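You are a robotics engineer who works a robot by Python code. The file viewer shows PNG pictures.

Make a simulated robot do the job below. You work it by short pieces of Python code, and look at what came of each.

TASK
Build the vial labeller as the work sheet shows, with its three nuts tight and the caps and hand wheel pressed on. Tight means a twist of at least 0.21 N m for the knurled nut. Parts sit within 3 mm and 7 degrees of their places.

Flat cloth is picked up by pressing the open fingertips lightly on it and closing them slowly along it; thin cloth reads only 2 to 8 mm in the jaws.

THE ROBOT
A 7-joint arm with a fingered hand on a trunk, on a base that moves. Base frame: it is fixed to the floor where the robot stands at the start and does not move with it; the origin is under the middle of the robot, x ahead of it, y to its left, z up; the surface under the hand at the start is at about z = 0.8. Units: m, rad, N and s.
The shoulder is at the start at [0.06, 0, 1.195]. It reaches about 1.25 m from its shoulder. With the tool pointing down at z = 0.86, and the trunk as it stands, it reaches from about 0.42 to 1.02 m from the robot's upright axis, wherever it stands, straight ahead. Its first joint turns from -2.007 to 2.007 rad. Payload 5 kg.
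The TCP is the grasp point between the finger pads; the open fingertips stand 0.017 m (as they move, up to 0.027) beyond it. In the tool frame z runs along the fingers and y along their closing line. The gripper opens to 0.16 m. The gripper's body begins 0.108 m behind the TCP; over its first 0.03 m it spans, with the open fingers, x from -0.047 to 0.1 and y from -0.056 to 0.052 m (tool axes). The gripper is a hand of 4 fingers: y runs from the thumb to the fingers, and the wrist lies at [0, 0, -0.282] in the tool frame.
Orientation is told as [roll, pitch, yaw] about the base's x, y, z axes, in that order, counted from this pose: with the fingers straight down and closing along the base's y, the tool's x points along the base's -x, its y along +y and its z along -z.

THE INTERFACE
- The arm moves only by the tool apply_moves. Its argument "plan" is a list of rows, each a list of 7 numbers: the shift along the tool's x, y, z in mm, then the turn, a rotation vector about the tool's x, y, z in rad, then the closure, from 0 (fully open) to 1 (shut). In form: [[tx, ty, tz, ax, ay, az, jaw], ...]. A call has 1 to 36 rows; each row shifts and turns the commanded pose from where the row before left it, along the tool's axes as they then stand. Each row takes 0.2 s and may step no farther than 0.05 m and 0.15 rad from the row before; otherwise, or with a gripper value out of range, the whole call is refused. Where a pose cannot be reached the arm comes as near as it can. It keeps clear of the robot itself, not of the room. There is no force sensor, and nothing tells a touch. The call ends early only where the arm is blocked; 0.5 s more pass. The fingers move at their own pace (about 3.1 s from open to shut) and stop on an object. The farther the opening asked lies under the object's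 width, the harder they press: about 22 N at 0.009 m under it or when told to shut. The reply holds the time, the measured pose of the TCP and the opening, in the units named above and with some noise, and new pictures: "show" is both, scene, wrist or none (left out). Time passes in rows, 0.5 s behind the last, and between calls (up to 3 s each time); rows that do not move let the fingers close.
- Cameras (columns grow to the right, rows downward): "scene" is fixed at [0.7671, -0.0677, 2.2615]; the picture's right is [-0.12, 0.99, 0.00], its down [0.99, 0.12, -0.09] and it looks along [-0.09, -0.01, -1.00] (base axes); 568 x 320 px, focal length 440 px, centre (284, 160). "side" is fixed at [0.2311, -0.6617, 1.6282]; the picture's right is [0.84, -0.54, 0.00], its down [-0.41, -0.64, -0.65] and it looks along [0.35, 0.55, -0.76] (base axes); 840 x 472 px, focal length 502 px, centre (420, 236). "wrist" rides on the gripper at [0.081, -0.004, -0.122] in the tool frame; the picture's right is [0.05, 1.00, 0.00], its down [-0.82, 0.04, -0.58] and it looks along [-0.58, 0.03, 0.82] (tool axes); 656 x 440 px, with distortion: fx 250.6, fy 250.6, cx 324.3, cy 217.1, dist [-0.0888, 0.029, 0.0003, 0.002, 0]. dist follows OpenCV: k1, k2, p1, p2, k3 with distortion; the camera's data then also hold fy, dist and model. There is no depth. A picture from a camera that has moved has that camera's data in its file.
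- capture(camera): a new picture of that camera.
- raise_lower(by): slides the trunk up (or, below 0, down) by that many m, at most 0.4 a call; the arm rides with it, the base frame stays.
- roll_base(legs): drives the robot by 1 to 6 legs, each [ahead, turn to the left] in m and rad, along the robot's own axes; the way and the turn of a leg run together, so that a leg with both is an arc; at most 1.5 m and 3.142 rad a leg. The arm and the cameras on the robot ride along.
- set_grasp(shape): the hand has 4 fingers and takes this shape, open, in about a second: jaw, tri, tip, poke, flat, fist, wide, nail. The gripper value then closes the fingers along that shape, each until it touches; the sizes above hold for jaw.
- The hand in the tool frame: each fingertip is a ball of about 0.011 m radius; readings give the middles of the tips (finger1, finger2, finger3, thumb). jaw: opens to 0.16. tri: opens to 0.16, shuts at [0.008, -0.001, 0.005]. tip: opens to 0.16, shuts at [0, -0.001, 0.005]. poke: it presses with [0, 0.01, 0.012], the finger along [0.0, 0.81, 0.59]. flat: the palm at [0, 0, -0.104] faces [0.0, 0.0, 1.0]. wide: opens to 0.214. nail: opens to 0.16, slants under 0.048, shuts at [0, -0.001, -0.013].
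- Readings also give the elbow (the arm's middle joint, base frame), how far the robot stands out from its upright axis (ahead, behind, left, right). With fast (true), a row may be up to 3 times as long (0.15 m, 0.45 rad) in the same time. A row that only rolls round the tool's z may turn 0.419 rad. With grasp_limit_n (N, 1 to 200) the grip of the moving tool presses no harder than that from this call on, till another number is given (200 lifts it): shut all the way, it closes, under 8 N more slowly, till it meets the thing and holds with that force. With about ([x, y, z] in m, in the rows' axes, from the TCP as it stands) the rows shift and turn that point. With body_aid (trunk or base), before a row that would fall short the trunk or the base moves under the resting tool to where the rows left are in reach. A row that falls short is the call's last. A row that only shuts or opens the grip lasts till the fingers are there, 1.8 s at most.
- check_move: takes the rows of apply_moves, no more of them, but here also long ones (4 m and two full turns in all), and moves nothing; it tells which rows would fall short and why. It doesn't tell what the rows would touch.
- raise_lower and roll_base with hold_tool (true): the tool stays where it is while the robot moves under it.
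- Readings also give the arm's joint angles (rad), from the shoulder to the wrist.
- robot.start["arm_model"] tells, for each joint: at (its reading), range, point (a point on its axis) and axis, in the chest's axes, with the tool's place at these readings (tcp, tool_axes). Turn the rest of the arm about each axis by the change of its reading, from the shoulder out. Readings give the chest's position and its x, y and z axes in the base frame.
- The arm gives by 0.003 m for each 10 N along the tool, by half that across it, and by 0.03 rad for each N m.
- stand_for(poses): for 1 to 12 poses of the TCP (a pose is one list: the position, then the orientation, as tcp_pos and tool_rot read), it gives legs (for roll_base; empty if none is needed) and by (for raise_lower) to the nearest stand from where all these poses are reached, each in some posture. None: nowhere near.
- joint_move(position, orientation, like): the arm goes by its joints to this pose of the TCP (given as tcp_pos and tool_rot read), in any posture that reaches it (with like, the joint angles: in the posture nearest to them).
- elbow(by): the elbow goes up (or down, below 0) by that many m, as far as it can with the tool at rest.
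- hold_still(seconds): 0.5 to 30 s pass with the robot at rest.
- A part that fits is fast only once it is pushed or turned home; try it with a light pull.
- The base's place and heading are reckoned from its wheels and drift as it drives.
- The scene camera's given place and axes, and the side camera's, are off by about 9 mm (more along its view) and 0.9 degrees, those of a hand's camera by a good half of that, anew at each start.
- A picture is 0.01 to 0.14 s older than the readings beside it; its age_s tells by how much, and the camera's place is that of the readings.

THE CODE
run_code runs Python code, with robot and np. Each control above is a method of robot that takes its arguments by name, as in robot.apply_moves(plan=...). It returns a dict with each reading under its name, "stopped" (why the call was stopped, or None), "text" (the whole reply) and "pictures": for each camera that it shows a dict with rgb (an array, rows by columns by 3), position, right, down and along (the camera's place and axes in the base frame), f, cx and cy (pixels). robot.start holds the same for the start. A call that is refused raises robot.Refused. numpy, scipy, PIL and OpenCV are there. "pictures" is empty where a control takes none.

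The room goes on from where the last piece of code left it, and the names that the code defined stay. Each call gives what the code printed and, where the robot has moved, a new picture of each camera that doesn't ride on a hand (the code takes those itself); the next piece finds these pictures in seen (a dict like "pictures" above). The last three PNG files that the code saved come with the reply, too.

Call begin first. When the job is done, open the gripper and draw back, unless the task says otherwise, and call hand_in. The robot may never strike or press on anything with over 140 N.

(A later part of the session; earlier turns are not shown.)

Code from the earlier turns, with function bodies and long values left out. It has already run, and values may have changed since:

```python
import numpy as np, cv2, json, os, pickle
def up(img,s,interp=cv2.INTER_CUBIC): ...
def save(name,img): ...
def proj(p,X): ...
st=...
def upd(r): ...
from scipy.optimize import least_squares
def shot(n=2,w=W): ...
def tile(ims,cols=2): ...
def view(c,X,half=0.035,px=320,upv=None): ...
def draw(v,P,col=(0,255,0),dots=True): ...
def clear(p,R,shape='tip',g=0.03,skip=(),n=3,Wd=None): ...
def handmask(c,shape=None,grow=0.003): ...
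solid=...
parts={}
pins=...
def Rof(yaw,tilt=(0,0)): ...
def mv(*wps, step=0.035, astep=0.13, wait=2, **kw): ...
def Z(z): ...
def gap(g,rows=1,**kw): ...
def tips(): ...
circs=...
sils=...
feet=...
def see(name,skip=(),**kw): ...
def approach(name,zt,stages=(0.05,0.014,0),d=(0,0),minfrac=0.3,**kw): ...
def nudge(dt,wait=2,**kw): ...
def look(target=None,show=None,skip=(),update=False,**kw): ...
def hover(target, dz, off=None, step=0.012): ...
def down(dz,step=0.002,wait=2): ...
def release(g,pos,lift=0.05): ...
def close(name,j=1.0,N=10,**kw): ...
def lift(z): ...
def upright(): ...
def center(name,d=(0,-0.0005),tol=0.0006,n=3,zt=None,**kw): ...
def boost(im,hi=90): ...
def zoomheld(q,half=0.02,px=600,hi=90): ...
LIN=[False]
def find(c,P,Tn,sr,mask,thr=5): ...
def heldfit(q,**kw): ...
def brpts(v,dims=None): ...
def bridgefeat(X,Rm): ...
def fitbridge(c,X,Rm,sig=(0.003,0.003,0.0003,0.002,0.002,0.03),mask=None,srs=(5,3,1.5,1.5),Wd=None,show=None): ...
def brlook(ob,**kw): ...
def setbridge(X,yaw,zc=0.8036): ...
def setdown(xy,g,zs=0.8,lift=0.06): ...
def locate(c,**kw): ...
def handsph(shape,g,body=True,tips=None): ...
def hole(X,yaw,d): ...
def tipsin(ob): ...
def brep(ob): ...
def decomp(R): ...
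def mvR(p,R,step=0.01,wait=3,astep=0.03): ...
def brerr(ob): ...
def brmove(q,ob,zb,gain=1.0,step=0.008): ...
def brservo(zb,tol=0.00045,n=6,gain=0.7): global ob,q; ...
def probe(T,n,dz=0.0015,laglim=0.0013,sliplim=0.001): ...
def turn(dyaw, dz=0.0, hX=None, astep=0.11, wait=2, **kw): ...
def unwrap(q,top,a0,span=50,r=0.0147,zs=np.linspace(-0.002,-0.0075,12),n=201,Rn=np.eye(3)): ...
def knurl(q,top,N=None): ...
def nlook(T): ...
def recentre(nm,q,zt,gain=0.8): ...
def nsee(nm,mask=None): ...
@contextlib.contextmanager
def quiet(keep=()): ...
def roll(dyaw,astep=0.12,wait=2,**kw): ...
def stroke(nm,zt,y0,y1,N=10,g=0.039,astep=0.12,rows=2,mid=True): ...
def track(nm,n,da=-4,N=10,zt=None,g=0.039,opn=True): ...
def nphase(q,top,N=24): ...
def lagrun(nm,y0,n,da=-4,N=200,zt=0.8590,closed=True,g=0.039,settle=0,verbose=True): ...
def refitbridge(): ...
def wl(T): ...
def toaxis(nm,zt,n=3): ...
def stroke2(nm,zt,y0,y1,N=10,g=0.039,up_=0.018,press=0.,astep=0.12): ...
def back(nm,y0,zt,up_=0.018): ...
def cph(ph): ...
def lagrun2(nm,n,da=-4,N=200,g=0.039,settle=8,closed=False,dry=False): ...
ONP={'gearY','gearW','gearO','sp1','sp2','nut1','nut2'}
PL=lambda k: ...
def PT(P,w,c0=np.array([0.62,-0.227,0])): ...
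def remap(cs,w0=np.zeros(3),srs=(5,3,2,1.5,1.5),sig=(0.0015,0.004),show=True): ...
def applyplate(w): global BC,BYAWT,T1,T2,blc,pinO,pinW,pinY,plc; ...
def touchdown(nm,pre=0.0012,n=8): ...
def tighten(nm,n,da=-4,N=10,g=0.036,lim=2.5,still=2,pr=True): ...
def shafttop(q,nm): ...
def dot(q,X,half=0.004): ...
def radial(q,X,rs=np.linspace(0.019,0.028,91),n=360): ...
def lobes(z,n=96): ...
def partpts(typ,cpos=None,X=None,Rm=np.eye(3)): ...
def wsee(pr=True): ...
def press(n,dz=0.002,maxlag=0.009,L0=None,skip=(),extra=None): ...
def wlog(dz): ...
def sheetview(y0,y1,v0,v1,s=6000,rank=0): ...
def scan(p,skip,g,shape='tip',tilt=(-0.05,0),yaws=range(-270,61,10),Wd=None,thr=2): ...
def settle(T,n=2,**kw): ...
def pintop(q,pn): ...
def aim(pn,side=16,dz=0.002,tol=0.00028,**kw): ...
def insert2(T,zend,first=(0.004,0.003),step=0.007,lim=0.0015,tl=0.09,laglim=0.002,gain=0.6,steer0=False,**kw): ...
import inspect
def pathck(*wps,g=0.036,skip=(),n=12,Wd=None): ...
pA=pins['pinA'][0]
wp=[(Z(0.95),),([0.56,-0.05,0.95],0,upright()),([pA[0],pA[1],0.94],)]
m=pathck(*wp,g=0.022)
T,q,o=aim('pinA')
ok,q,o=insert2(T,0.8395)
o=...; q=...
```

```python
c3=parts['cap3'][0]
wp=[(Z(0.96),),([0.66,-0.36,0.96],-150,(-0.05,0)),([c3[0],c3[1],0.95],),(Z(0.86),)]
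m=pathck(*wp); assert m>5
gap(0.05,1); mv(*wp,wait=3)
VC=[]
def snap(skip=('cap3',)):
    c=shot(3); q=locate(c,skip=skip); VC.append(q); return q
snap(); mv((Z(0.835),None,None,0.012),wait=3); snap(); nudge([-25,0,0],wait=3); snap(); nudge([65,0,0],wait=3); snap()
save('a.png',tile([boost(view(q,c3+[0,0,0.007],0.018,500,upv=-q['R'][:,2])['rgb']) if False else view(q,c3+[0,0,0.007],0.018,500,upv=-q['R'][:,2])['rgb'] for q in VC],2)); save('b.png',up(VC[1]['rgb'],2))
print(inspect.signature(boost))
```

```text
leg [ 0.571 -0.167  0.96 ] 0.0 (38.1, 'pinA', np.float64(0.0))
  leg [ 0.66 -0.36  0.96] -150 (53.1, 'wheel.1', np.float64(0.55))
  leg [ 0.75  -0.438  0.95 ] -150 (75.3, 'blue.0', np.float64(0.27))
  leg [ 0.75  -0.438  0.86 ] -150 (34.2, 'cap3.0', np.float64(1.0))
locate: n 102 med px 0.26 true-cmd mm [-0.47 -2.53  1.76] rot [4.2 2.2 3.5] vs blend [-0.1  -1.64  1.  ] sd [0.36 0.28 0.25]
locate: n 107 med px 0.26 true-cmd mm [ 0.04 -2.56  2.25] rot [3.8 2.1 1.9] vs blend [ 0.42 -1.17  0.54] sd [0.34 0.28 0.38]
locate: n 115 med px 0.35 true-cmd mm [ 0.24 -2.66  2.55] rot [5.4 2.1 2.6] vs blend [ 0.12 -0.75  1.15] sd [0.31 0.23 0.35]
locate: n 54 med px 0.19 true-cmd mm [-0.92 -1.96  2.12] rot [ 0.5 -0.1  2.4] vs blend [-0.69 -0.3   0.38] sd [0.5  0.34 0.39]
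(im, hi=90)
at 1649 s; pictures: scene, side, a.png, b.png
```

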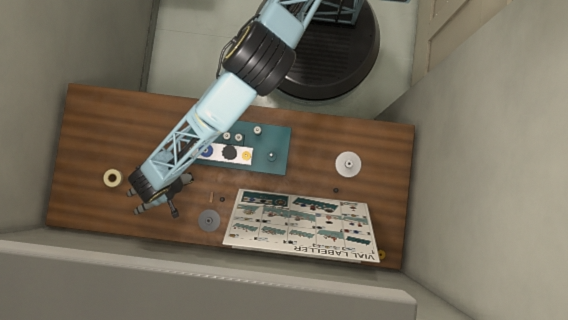

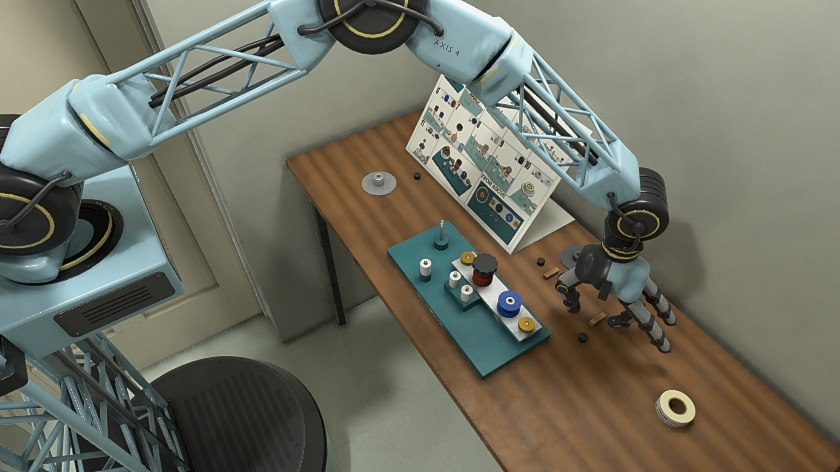

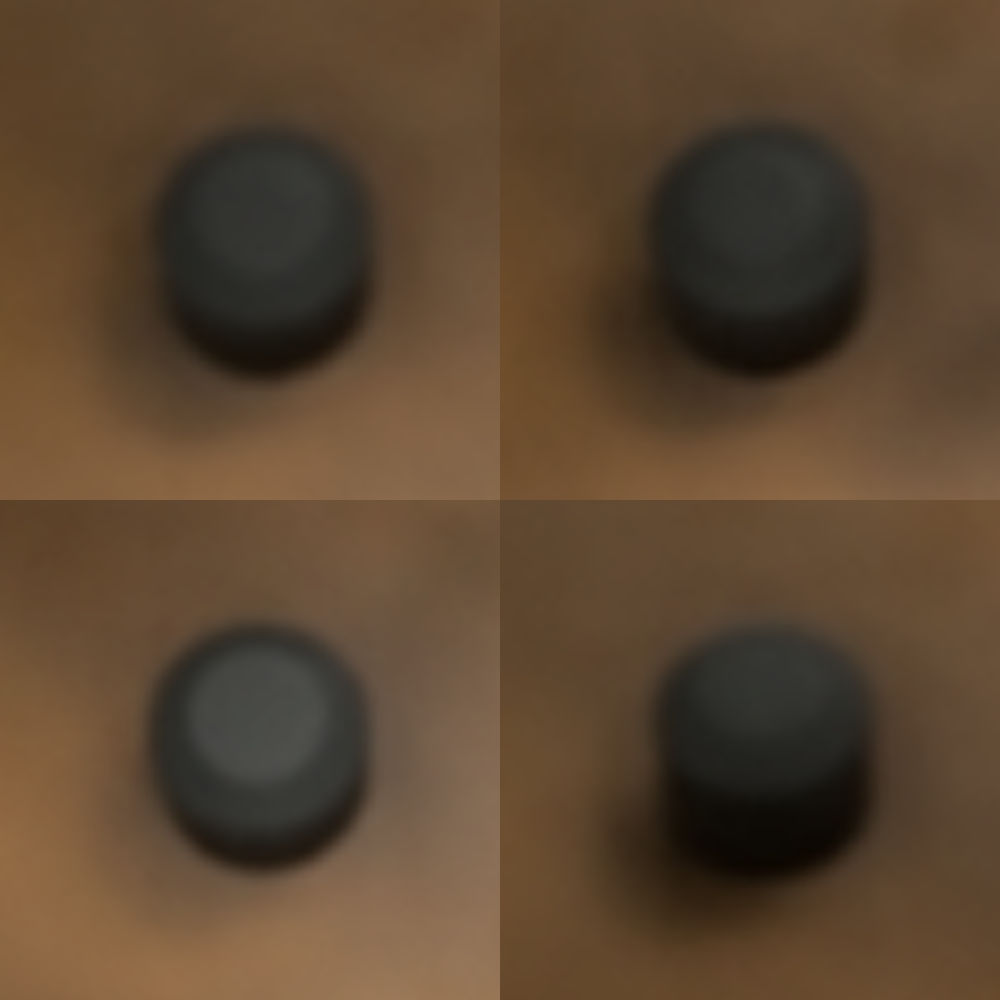

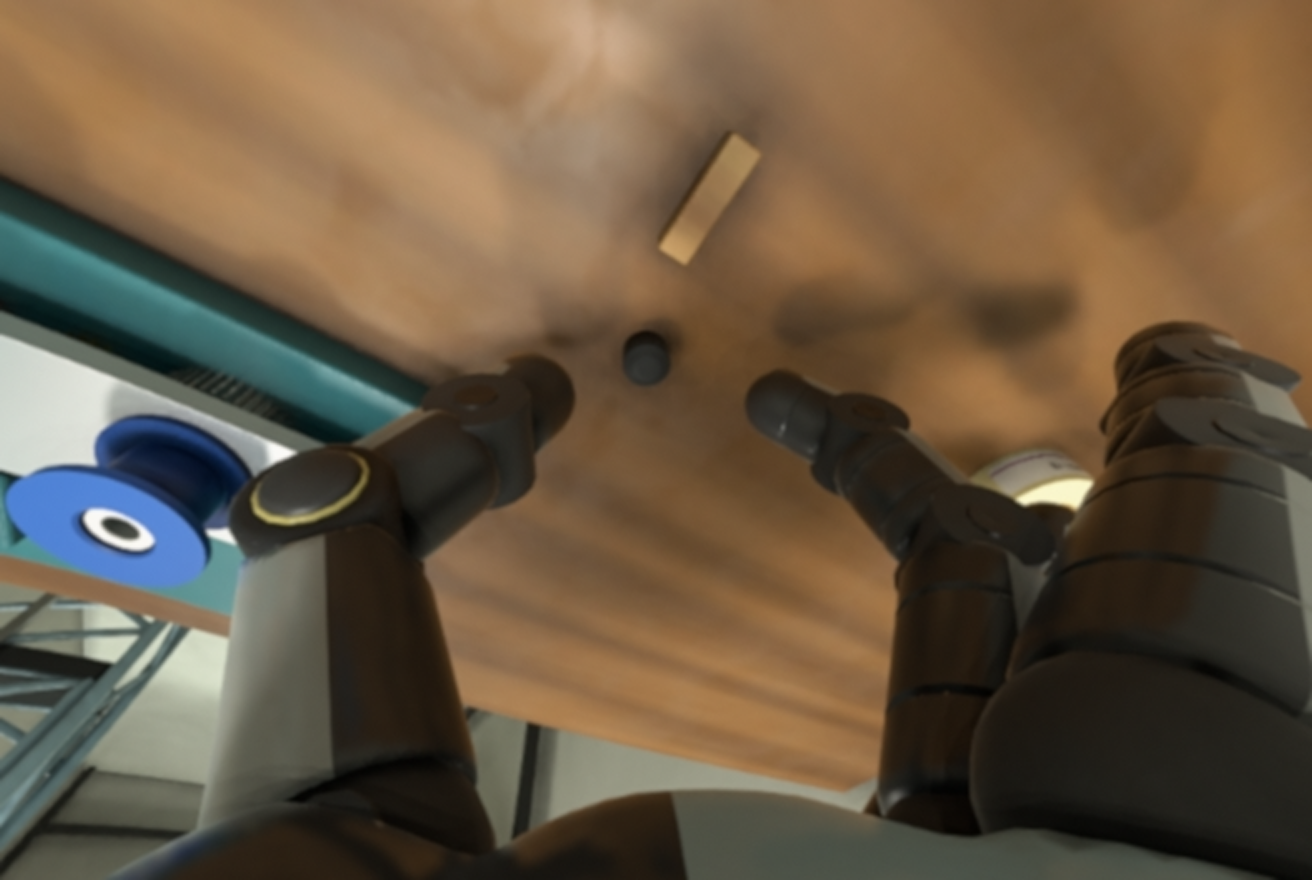

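```python
def cappts(p,cpos):
    x,y,r1,h1,r2,h2=p; X=np.array([x,y,0.8]); cl=cpos-X; a0=np.arctan2(cl[1],cl[0]); P=[];Tn=[]
    def add(r,h,angs):
        for a in angs:
            P.append(X+[r*np.cos(a0+a),r*np.sin(a0+a),h]); Tn.append([-np.sin(a0+a),np.cos(a0+a),0])
    add(r1,0,np.linspace(-1.3,1.3,20)); add(r1,h1,np.linspace(-np.pi,np.pi,44,endpoint=False)); add(r2,h2,np.linspace(-2.0,2.0,24))
    return np.array(P),np.array(Tn)
p=np.array([0.7502,-0.4375,0.0078,0.011,0.0052,0.014]); sh=np.zeros((4,2))
LIN[0]=False
for sr in (3,2,1.5,1.5):
    E=[]
    for q,s_ in zip(VC,sh):
        P,Tn=cappts(p,q['position']); P=P+np.r_[s_,0]; E.append(find(q,P,Tn,sr,handmask(q),thr=1.2))
    def res(z):
        r=[]
        for i,(q,(e,n,ok)) in enumerate(zip(VC,E)):
            P,_=cappts(z[:6],q['position']); P=P+np.r_[z[6+2*i:8+2*i],0]; r.append(((proj(q,P[ok])-e[ok])*n[ok]).sum(1)/0.4)
        return np.r_[np.concatenate(r),z[6:]/0.0004]
    s=least_squares(res,np.r_[p,sh.ravel()],x_scale=1e-3,loss='soft_l1'); p=s.x[:6]; sh=s.x[6:].reshape(4,2)
print(p*1e3,sh*1e3,[int(e[2].sum()) for e in E])
ims=[]
for q,s_ in zip(VC,sh):
    v=view(q,np.r_[p[:2],0.807],0.014,500,upv=-q['R'][:,2]); v['rgb']=boost(v['rgb'],110); draw(v,cappts(p,q['position'])[0]+np.r_[s_,0]); ims.append(v['rgb'])
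save('a.png',tile(ims,2))
```

```text
[ 748.5959 -437.8052    7.8663   10.3904    5.9882   16.2726] [[ 0.1091  0.2743]
 [-0.0367 -0.1583]
 [ 0.1363 -0.0845]
 [-0.2277  0.0037]] [75, 78, 71, 77]
at 1649 s; pictures: a.png
```

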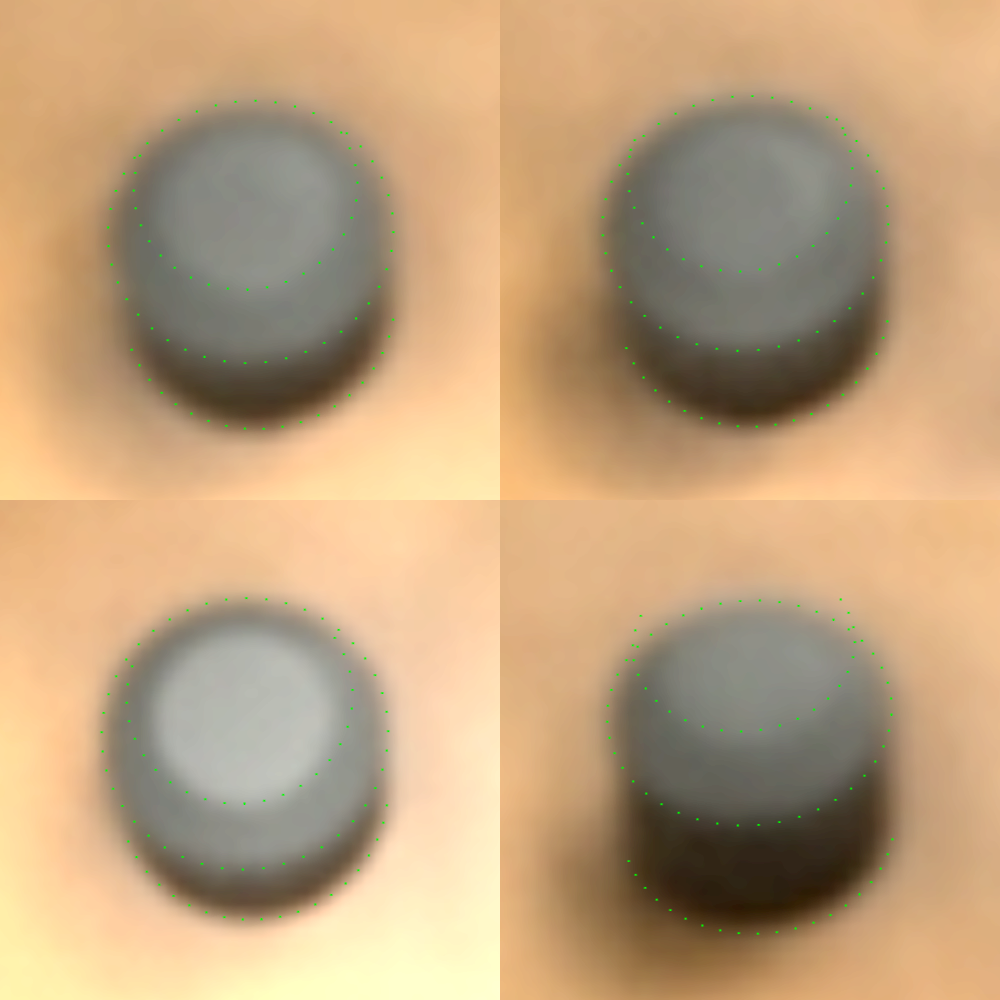

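```python
solid['cap']=[(0.008,0,0.0102),(0.005,0.0102,0.013)]
circs['cap']=[(0.0079,0.0102)]; sils['cap']=[(0.0079,0.001,0.009)]; feet['cap']=[(0.0079,0.0),(0.005,0.0132)]
parts['cap3']=(np.array([0.7486,-0.4378,0.8]),'cap')
print(clear(np.r_[0.7486,-0.4378,0.819],Rof(np.radians(-150),(0,0)),'tip',0.028,('cap3',),3))
mv((Z(0.845),None,(0,0)),([0.7486,-0.4378,0.845],)); gap(0.028,1)
q,o=approach('cap3',0.8195,stages=(0.02,0.006,0)); q,o=center('cap3',zt=0.8192); print(tips())
```

```text
[(2.0, 'table'), (21.1, 'roll.0'), (24.1, 'plate')]
locate: n 108 med px 0.26 true-cmd mm [ 0.41 -2.72  2.08] rot [2.1 1.2 2.4] vs blend [-0.46 -0.95  0.44] sd [0.37 0.29 0.38]
cap3 seen at [ 0.7487 -0.438   0.8   ] moved mm [ 0.11 -0.21] med 0.16 n 102/108 frac 0.91
  part in tool frame mm [ 1.   -2.22 41.57]
locate: n 115 med px 0.29 true-cmd mm [ 0.36 -2.44  1.93] rot [2.3 1.  2.2] vs blend [ 0.05 -1.    0.6 ] sd [0.35 0.28 0.36]
cap3 seen at [ 0.7486 -0.4378  0.8   ] moved mm [-0.04  0.04] med 0.20 n 94/108 frac 0.80
  part in tool frame mm [-0.11  0.04 25.34]
locate: n 105 med px 0.23 true-cmd mm [ 0.45 -2.41  2.21] rot [2.2 0.4 2. ] vs blend [ 0.12 -0.97  0.36] sd [0.35 0.27 0.34]
cap3 seen at [ 0.7484 -0.4377  0.8   ] moved mm [-0.17  0.12] med 0.24 n 99/108 frac 0.86
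  part in tool frame mm [-0.18 -0.11 19.77]
locate: n 108 med px 0.24 true-cmd mm [ 0.46 -2.4   2.21] rot [2.3 0.4 2. ] vs blend [ 0.13 -0.96  0.36] sd [0.35 0.27 0.34]
cap3 seen at [ 0.7484 -0.4377  0.8   ] moved mm [-0.02  0.02] med 0.21 n 95/108 frac 0.82
  part off the pinch (tool mm) [-0.19  0.34  0.58] tcp z 0.8198
[[29.9, 124.8, -14.6], [0.4, 24.9, 5.6], [-30.3, 124.3, -14.4], [-0.3, -27.5, 3.8]]
at 1655 s; pictures: scene, side, a.png, b.png
```

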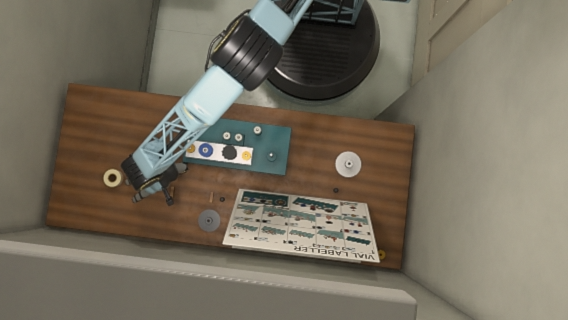

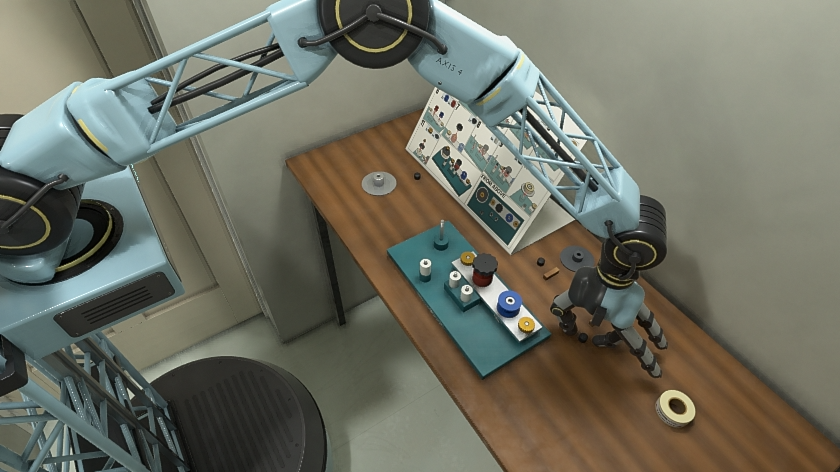

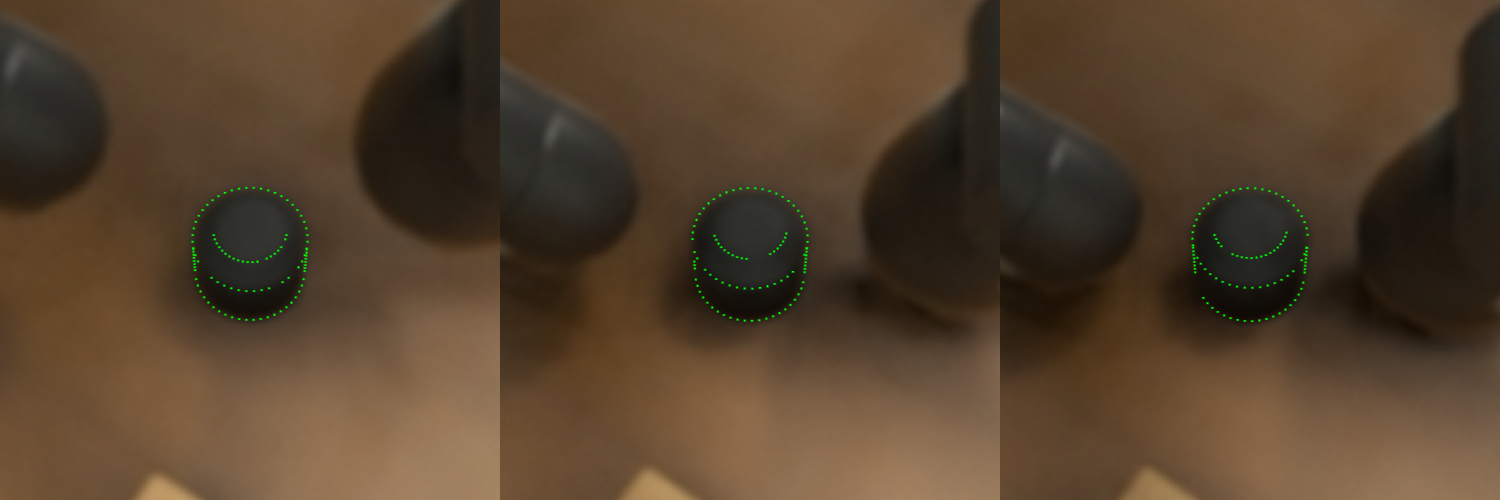

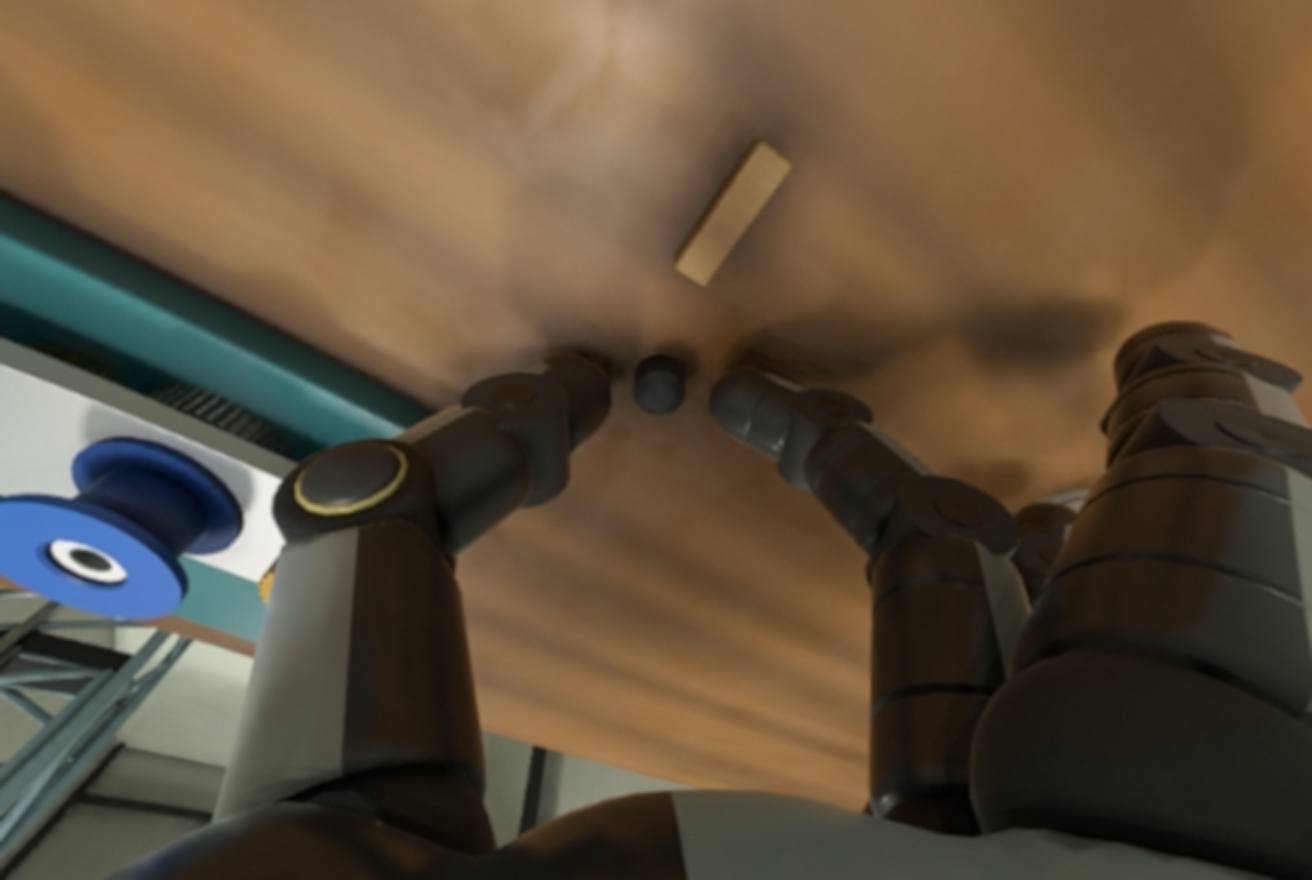

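```python
down(0.0016,wait=3); q,o=center('cap3',n=1); print(tips())
q,o=close('cap3',1.0,5); i0=o['img']
mv((st.p+[0,0,0.008],None,None,0.004),wait=3); print(st.r['finger_gap'],tips())
q,o=look(); save('a.png',tile([i0,o['img']],2)); save('b.png',up(q['rgb'],2))
```

```text
locate: n 110 med px 0.25 true-cmd mm [ 0.76 -2.57  2.36] rot [3.7 0.8 2.2] vs blend [-0.16 -1.33  0.28] sd [0.36 0.27 0.34]
cap3 seen at [ 0.7485 -0.4377  0.8   ] moved mm [ 0.08 -0.06] med 0.21 n 100/108 frac 0.85
  part off the pinch (tool mm) [-0.31  0.16 -0.  ] tcp z 0.8183
[[29.9, 124.8, -14.6], [0.4, 24.9, 5.6], [-30.3, 124.3, -14.4], [-0.3, -27.5, 3.8]]
gap 0.0145 [[29.3, 103.1, 0.3], [0.3, 16.4, 5.9], [-30.2, 103.7, -0.3], [-0.3, -18.0, 3.0]]
locate: n 104 med px 0.24 true-cmd mm [ 0.76 -2.53  2.1 ] rot [2.5 1.  2.2] vs blend [-0.21 -1.28  0.21] sd [0.35 0.27 0.34]
cap3 seen at [ 0.7482 -0.4376  0.8   ] moved mm [-0.21  0.12] med 0.21 n 51/108 frac 0.45
  part in tool [-0.5  -0.58 18.09]
0.0145 [[29.4, 100.0, 2.1], [0.3, 16.4, 5.9], [-30.8, 101.6, 2.0], [-0.3, -18.0, 3.0]]
locate: n 118 med px 0.26 true-cmd mm [ 0.16 -2.15  1.98] rot [3.2 1.1 1. ] vs blend [-0.1  -0.32  0.68] sd [0.34 0.27 0.35]
held: bottom in tool mm [ 0.19 -0.16 18.  ] axis(world) [-0.073 -0.029] sd [ 0.2   0.17  0.38 16.06 15.51] med 0.28 frac 0.42
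at 1659 s; pictures: scene, side, a.png, b.png
```

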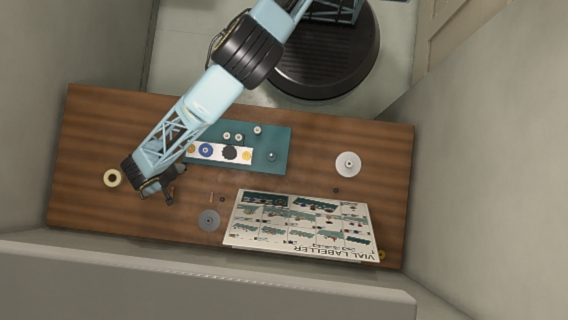

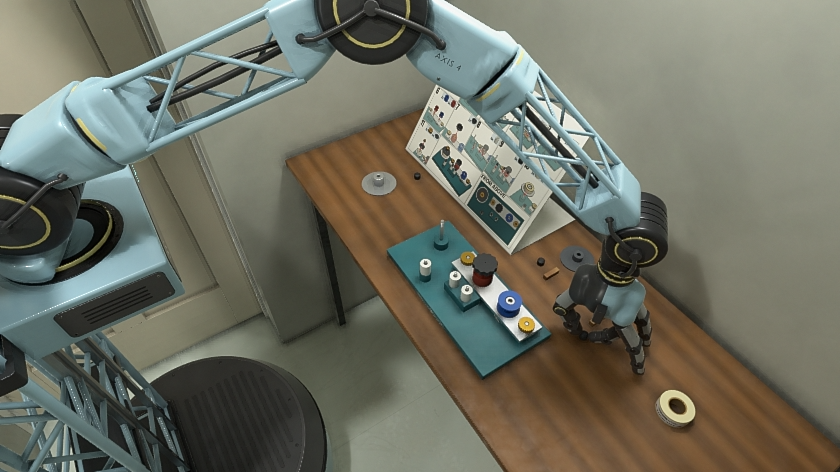

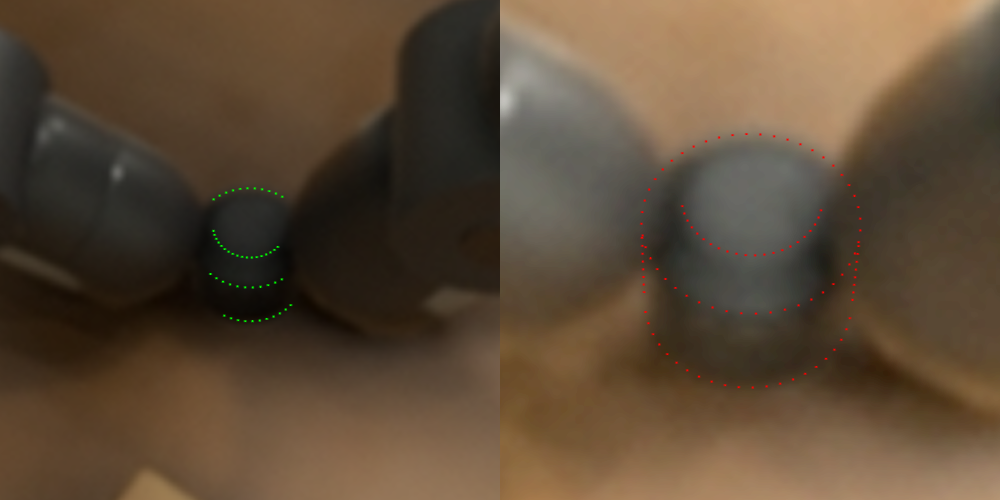

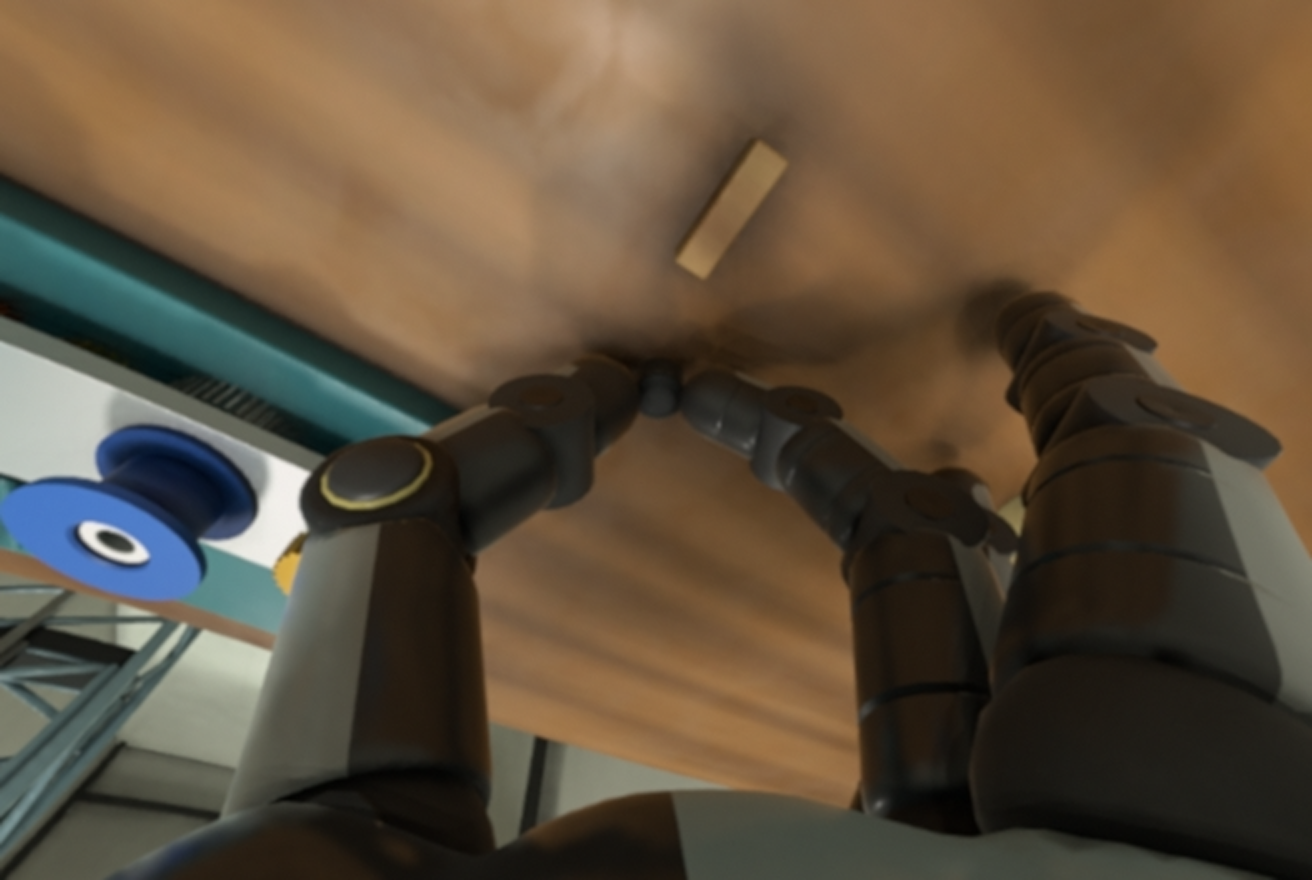

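```python
mv((st.p+[0,0,0.010],None,None,0.004),wait=3); ims=[]
for i in range(3):
    with quiet(('held',)): q,o=look()
    ims.append(o['img']); print(st.r['finger_gap'],tips()[1],tips()[3])
    if i<2: upd(robot.hold_still(seconds=4))
save('a.png',tile(ims,3))
```

```text
held: bottom in tool mm [ 0.12 -0.17 17.99] axis(world) [-0.071 -0.01 ] sd [ 0.2   0.17  0.36 14.97 14.15] med 0.20 frac 0.52
0.0145 [0.3, 16.4, 5.9] [-0.3, -18.0, 3.0]
held: bottom in tool mm [ 0.16 -0.17 17.99] axis(world) [-0.081 -0.007] sd [ 0.19  0.17  0.36 14.96 13.03] med 0.20 frac 0.54
0.0145 [0.3, 16.4, 5.9] [-0.3, -18.0, 3.0]
held: bottom in tool mm [ 0.13 -0.23 17.98] axis(world) [-0.066 -0.016] sd [ 0.2   0.17  0.36 14.8  13.66] med 0.25 frac 0.54
0.0145 [0.3, 16.4, 5.9] [-0.3, -18.0, 3.0]
at 1668 s; pictures: scene, side, a.png
```

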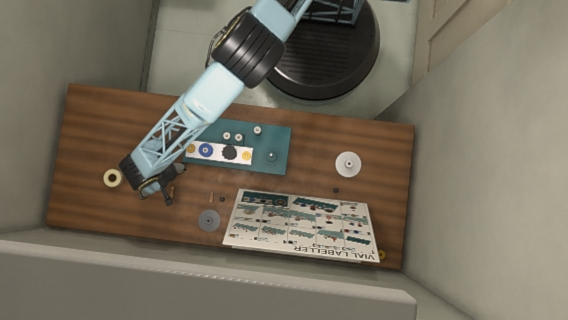

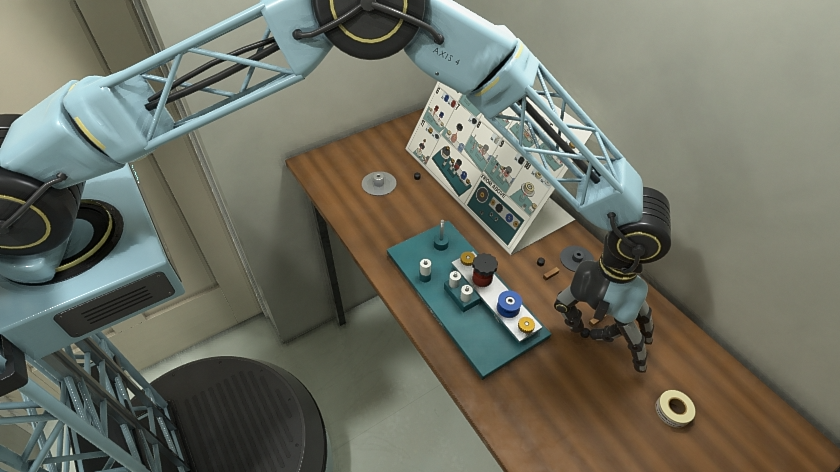

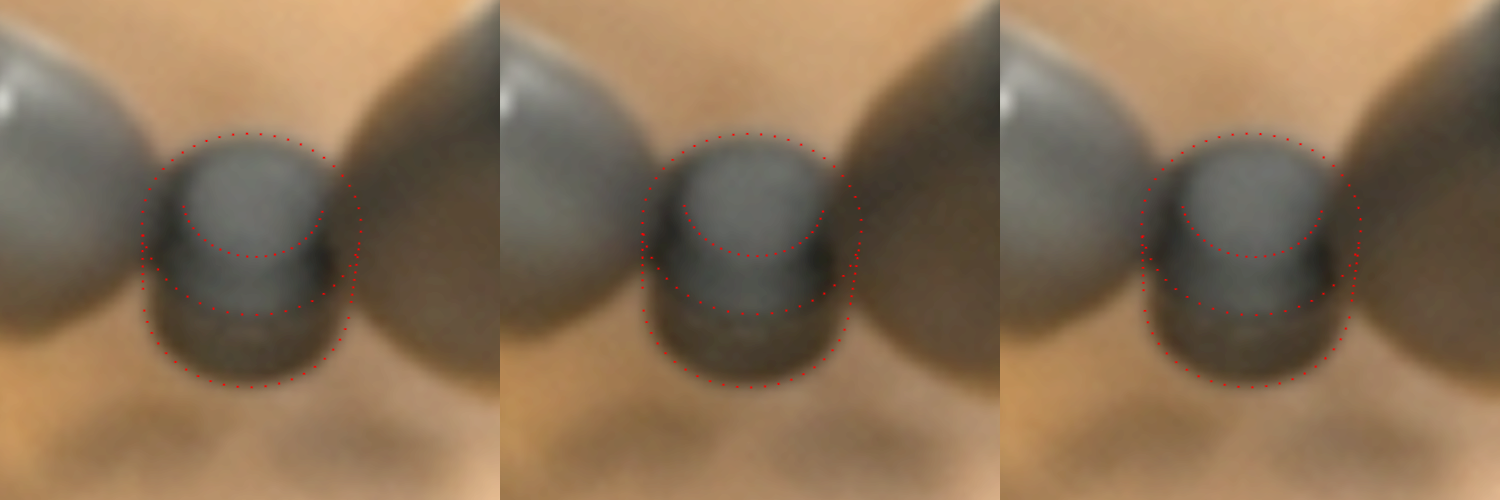

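```python
ws=[s for s in st.shots[-12:] if 'P' in s]
for s in ws[-7:]:
    with quiet(): q_=locate(s)
    hx=st.hX.copy(); st.hX=np.array([-0.0003,-0.0004,max(0.018,min(0.02,q_['P'][2]-0.8)) if q_['P'][2]<0.822 else 0.018])
    with quiet(): o_=heldfit(q_)
    st.hX=hx
    print(round(q_['P'][2],4),np.round(o_['tX']*1e3,2),np.round(o_['tR'][:2,2],3),o_['frac'])
```

```text
0.8198 [ 0.58 -0.1  19.37] [-0.061 -0.006] 0.8055555555555556
0.8183 [ 0.6  -0.16 17.85] [-0.066 -0.023] 0.8425925925925926
0.8181 [ 0.24 -0.1  17.86] [-0.068 -0.027] 0.5277777777777778
0.826 [ 0.24 -0.12 17.92] [-0.077 -0.02 ] 0.4166666666666667
0.8357 [ 0.17 -0.17 17.91] [-0.066 -0.03 ] 0.5277777777777778
0.8357 [ 0.21 -0.19 17.91] [-0.073 -0.034] 0.5277777777777778
0.8356 [ 0.18 -0.23 17.9 ] [-0.066 -0.025] 0.5555555555555556
at 1668 s; pictures: none, as the robot has not moved
```

```python
with quiet(): VV=VC+[locate(s,skip=('cap3',)) for s in ws[-9:-5]]
print([round(v['P'][2],4) for v in VV])
def cappts(p,cpos):
    x,y,r1,h1,r2,h2=p; X=np.array([x,y,0.8]); cl=cpos-X; a0=np.arctan2(cl[1],cl[0]); P=[];Tn=[]
    def add(r,h,angs):
        for a in angs:
            P.append(X+[r*np.cos(a0+a),r*np.sin(a0+a),h]); Tn.append([-np.sin(a0+a),np.cos(a0+a),0])
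    add(r1,0,np.linspace(-1.3,1.3,20)); add(r1,h1,np.linspace(-np.pi,np.pi,44,endpoint=False)); add(0.005,h2,np.linspace(-1.0,1.0,14))
    return np.array(P),np.array(Tn)
p=np.array([0.7486,-0.4378,0.008,0.0105,0.005,0.0135]); sh=np.zeros((len(VV),2))
LIN[0]=True
for sr in (2,1.5,1.5):
    E=[]
    for q,s_ in zip(VV,sh):
        P,Tn=cappts(p,q['position']); P=P+np.r_[s_,0]; E.append(find(q,P,Tn,sr,handmask(q),thr=1.5))
    def res(z):
        r=[]
        for i,(q,(e,n,ok)) in enumerate(zip(VV,E)):
            P,_=cappts(z[:6],q['position']); P=P+np.r_[z[6+2*i:8+2*i],0]; r.append(((proj(q,P[ok])-e[ok])*n[ok]).sum(1)/0.3)
        return np.r_[np.concatenate(r),z[6:]/0.0003]
    s=least_squares(res,np.r_[p,sh.ravel()],x_scale=1e-3,loss='soft_l1'); p=s.x[:6]; sh=s.x[6:].reshape(-1,2)
LIN[0]=False
print(p*1e3,np.round(sh*1e3,2).tolist())
CAPM=p.copy()
circs['cap']=[(p[2],p[3])]; sils['cap']=[(p[2],0.001,0.009)]; feet['cap']=[(p[2],0.0),(0.005,p[5])]; solid['cap']=[(0.0081,0,p[3]),(0.005,p[3],p[5])]
for s in ws[-7:]:
    with quiet(): q_=locate(s)
    hx=st.hX.copy(); st.hX=np.array([-0.0003,-0.0004,max(0.018,min(0.02,q_['P'][2]-0.8)) if q_['P'][2]<0.822 else 0.018])
    with quiet(): o_=heldfit(q_)
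    st.hX=hx
    print(round(q_['P'][2],4),np.round(o_['tX']*1e3,2),np.round(o_['tR'][:2,2],3),o_['frac'], np.round(q_['R'].T@(np.r_[p[:2],0.8]-q_['P'])*1e3,2))
```

```text
[np.float64(0.8618), np.float64(0.8372), np.float64(0.8376), np.float64(0.8371), np.float64(0.8254), np.float64(0.8198), np.float64(0.8198), np.float64(0.8183)]
[   749.0042   -437.3567      7.8048     11.7543 -31318.4002     15.1032] [[0.06, 0.17], [-0.06, -0.27], [0.01, -0.23], [-0.09, -0.03], [0.04, 0.03], [-0.04, 0.09], [-0.03, 0.11], [0.12, 0.04]]
0.8198 [ 0.57 -0.14 19.87] [-0.012 -0.008] 0.7962962962962963 [ 0.46 -0.1  19.78]
0.8183 [ 0.55 -0.15 18.34] [-0.014 -0.022] 0.8611111111111112 [ 0.29 -0.37 18.33]
0.8181 [ 0.23 -0.3  18.34] [-0.018 -0.015] 0.49074074074074076 [ 0.28 -0.36 18.06]
0.826 [ 0.51 -0.11 18.28] [-0.039 -0.023] 0.49074074074074076 [ 0.6   0.31 25.95]
0.8357 [ 0.15 -0.13 18.33] [-0.014 -0.042] 0.5277777777777778 [ 0.26  0.04 35.66]
0.8357 [ 0.18 -0.15 18.33] [-0.016 -0.039] 0.49074074074074076 [ 0.26 -0.07 35.66]
0.8356 [ 0.16 -0.2  18.32] [-0.008 -0.029] 0.49074074074074076 [ 0.26 -0.07 35.62]
at 1668 s; pictures: none, as the robot has not moved
```

```python
st.hX=np.array([0.0002,-0.0003,0.0182]); st.hR=np.diag([-1.,1,-1])@np.eye(3)
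print(q_['R'].T@np.eye(3)[:,2])
SG=(0.001,0.001,0.0003,0.008,0.008)
pC=pins['pinC'][0]
wp=[(Z(0.95),),([pC[0],pC[1],0.95],-138),(Z(0.925),)]
m=pathck(*wp,g=0.016); assert m>5
mv(*wp,wait=2,step=0.025); T=pC.copy(); hover(T,0.02)
with quiet(('held',)): q,o=look(T,sig=SG)
print(st.r['finger_gap'])
T,q,o=aim('pinC',side=12,sig=SG); save('a.png',up(q['rgb'],2))
```

```text
[ 0.0004 -0.0024 -1.    ]
  leg [ 0.748 -0.435  0.95 ] -150.0 (17.0, 'table', np.float64(0.0))
  leg [ 0.602 -0.264  0.95 ] -138 (48.1, 'wheel.1', np.float64(1.0))
  leg [ 0.602 -0.264  0.925] -138 (27.7, 'wheel.1', np.float64(1.0))
held: bottom in tool mm [ 0.36 -0.3  18.33] axis(world) [ 0.005 -0.   ] sd [0.15 0.14 0.28 6.74 7.1 ] med 0.20 frac 0.48
0.0144
pinC top off mm [0.22 0.03] n 32 / 40 med 0.57
  >> bottom - target mm [-0.4  -0.78  7.84]
  >> bottom - target mm [ 0.07 -0.07  3.32]
at 1676 s; pictures: scene, side, b.png, a.png
```

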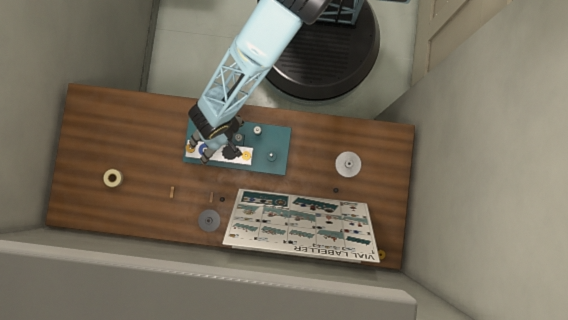

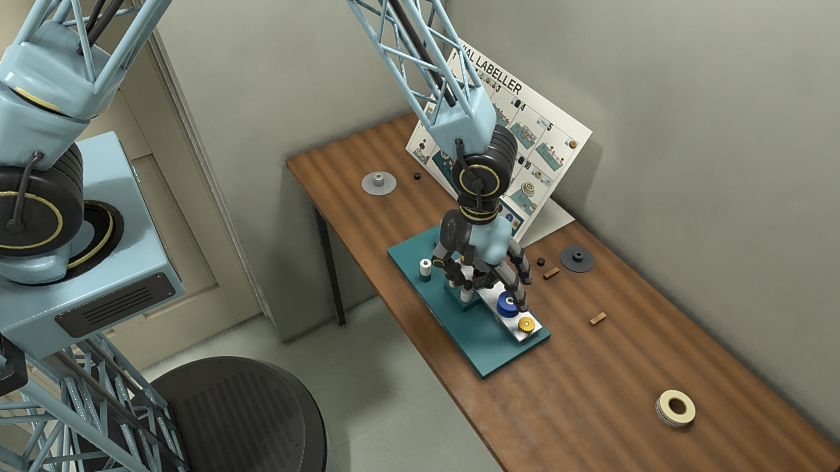

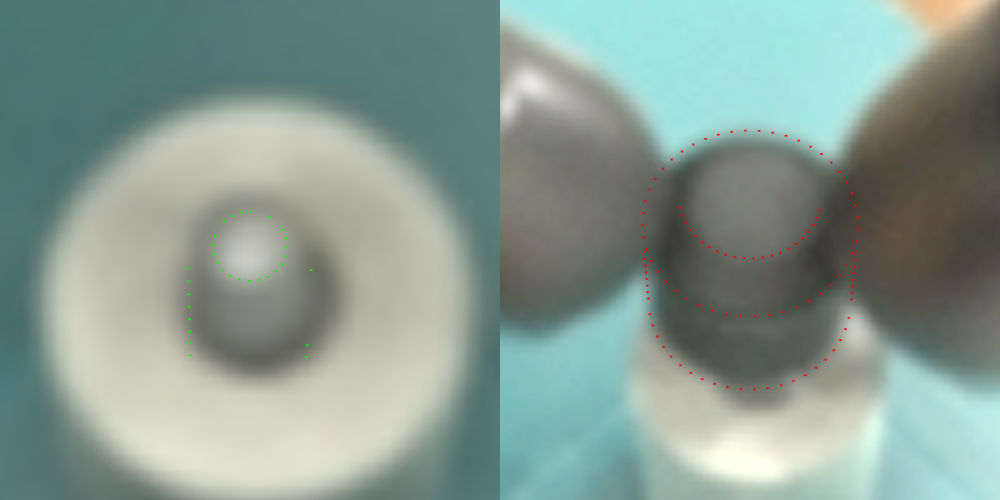

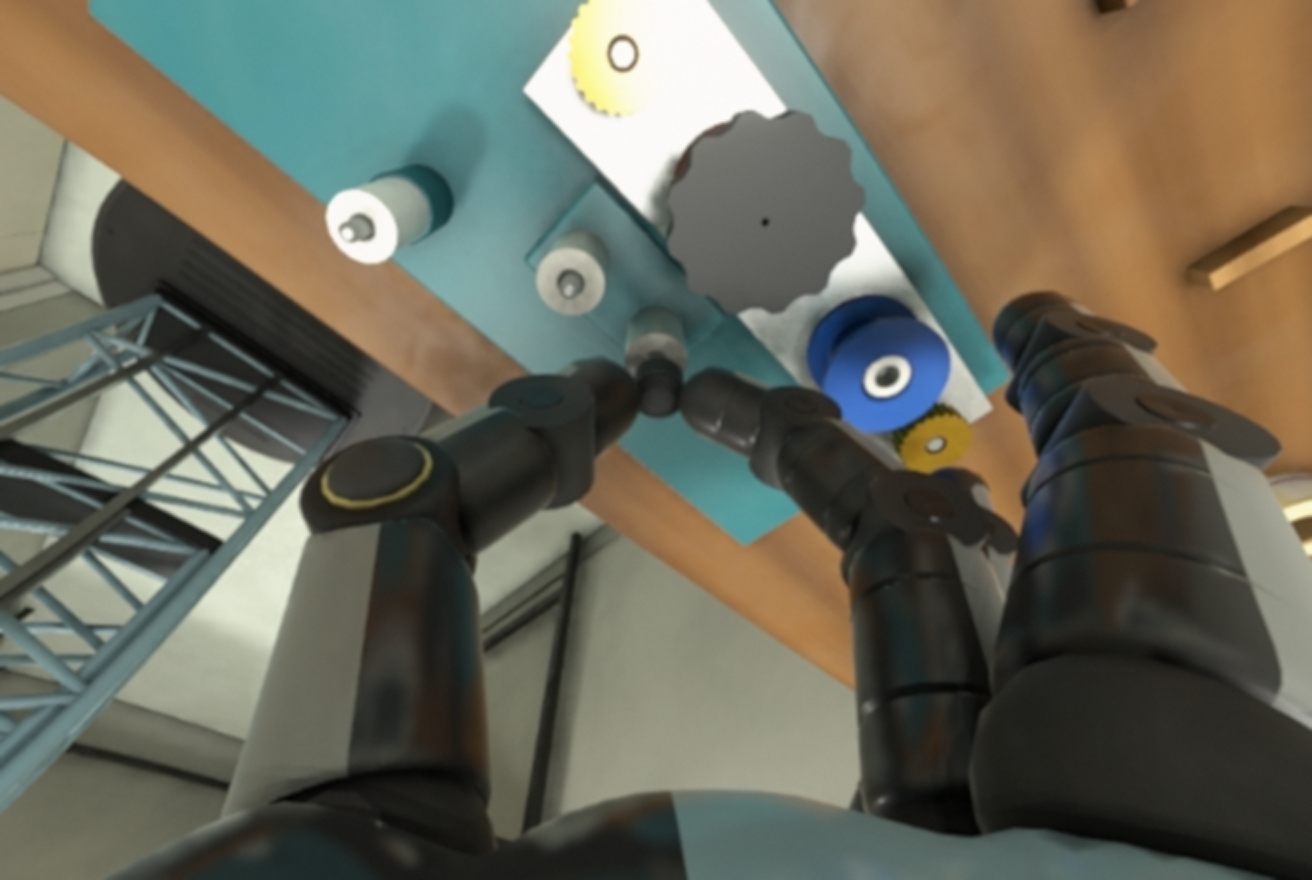

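```python
def capdown(T,steps,L0=None,laglim=0.002,sliplim=0.0012,gain=0.5,steer=True):
    ims=[]
    with quiet(): q,o=look(T,sig=(0.001,0.001,0.0005,0.02,0.02))
    if L0 is None: L0=(q['P']-st.p)[2]
    h=0.012; s0=o['tX']+o['tR']@[0,0,h]
    for i,dz in enumerate(steps):
        gp=o['X']+o['R']@[0,0,h/2]
        lat=-gain*(gp-T)[:2] if steer else np.zeros(2)
        mv((st.p+np.r_[lat,-dz],None,None,0.002),wait=2)
        with quiet(): q,o=look(T,sig=(0.001,0.001,0.0008,0.04,0.04),update=True)
        s1=o['tX']+o['tR']@[0,0,h]; lag=(q['P']-st.p)[2]-L0; ims.append(o['img'])
        print('  bottom-target',np.round(o['err']*1e3,2),'z %.4f'%o['X'][2],'tcp %.4f'%q['P'][2],'axis',np.round(o['R'][:2,2],3),'slip',np.round((s1-s0)*1e3,2),'lag %.2f'%(lag*1e3),'frac %.2f'%o['frac'],'gap',st.r['finger_gap'],tips()[1][1:],tips()[3][1:])
        if lag>laglim or np.linalg.norm(s1-s0)>sliplim or np.linalg.norm(o['R'][:2,2])>0.12: print('STOP'); break
    save('a.png',tile(ims[-6:],3)); return q,o,L0
q,o,L0=capdown(T,[0.003,0.002,0.002,0.002,0.002,0.002])
```

```text
bottom-target [-0.09 -0.11  0.99] z 0.8749 tcp 0.8935 axis [-0.042  0.002] slip [-0.2  -0.14  0.19] lag 1.03 frac 0.49 gap 0.0144 [16.4, 5.9] [-18.0, 3.0]
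  bottom-target [-0.12 -0.23 -2.42] z 0.8715 tcp 0.8907 axis [-0.049  0.002] slip [-0.45 -0.3   0.8 ] lag 0.22 frac 0.54 gap 0.0143 [16.4, 5.9] [-18.0, 3.0]
  bottom-target [-0.31 -0.42 -4.69] z 0.8692 tcp 0.8891 axis [-0.057  0.022] slip [-0.97 -0.23  1.45] lag 0.59 frac 0.52 gap 0.0143 [16.4, 5.9] [-18.0, 3.0]
STOP
at 1679 s; pictures: scene, side, a.png
```

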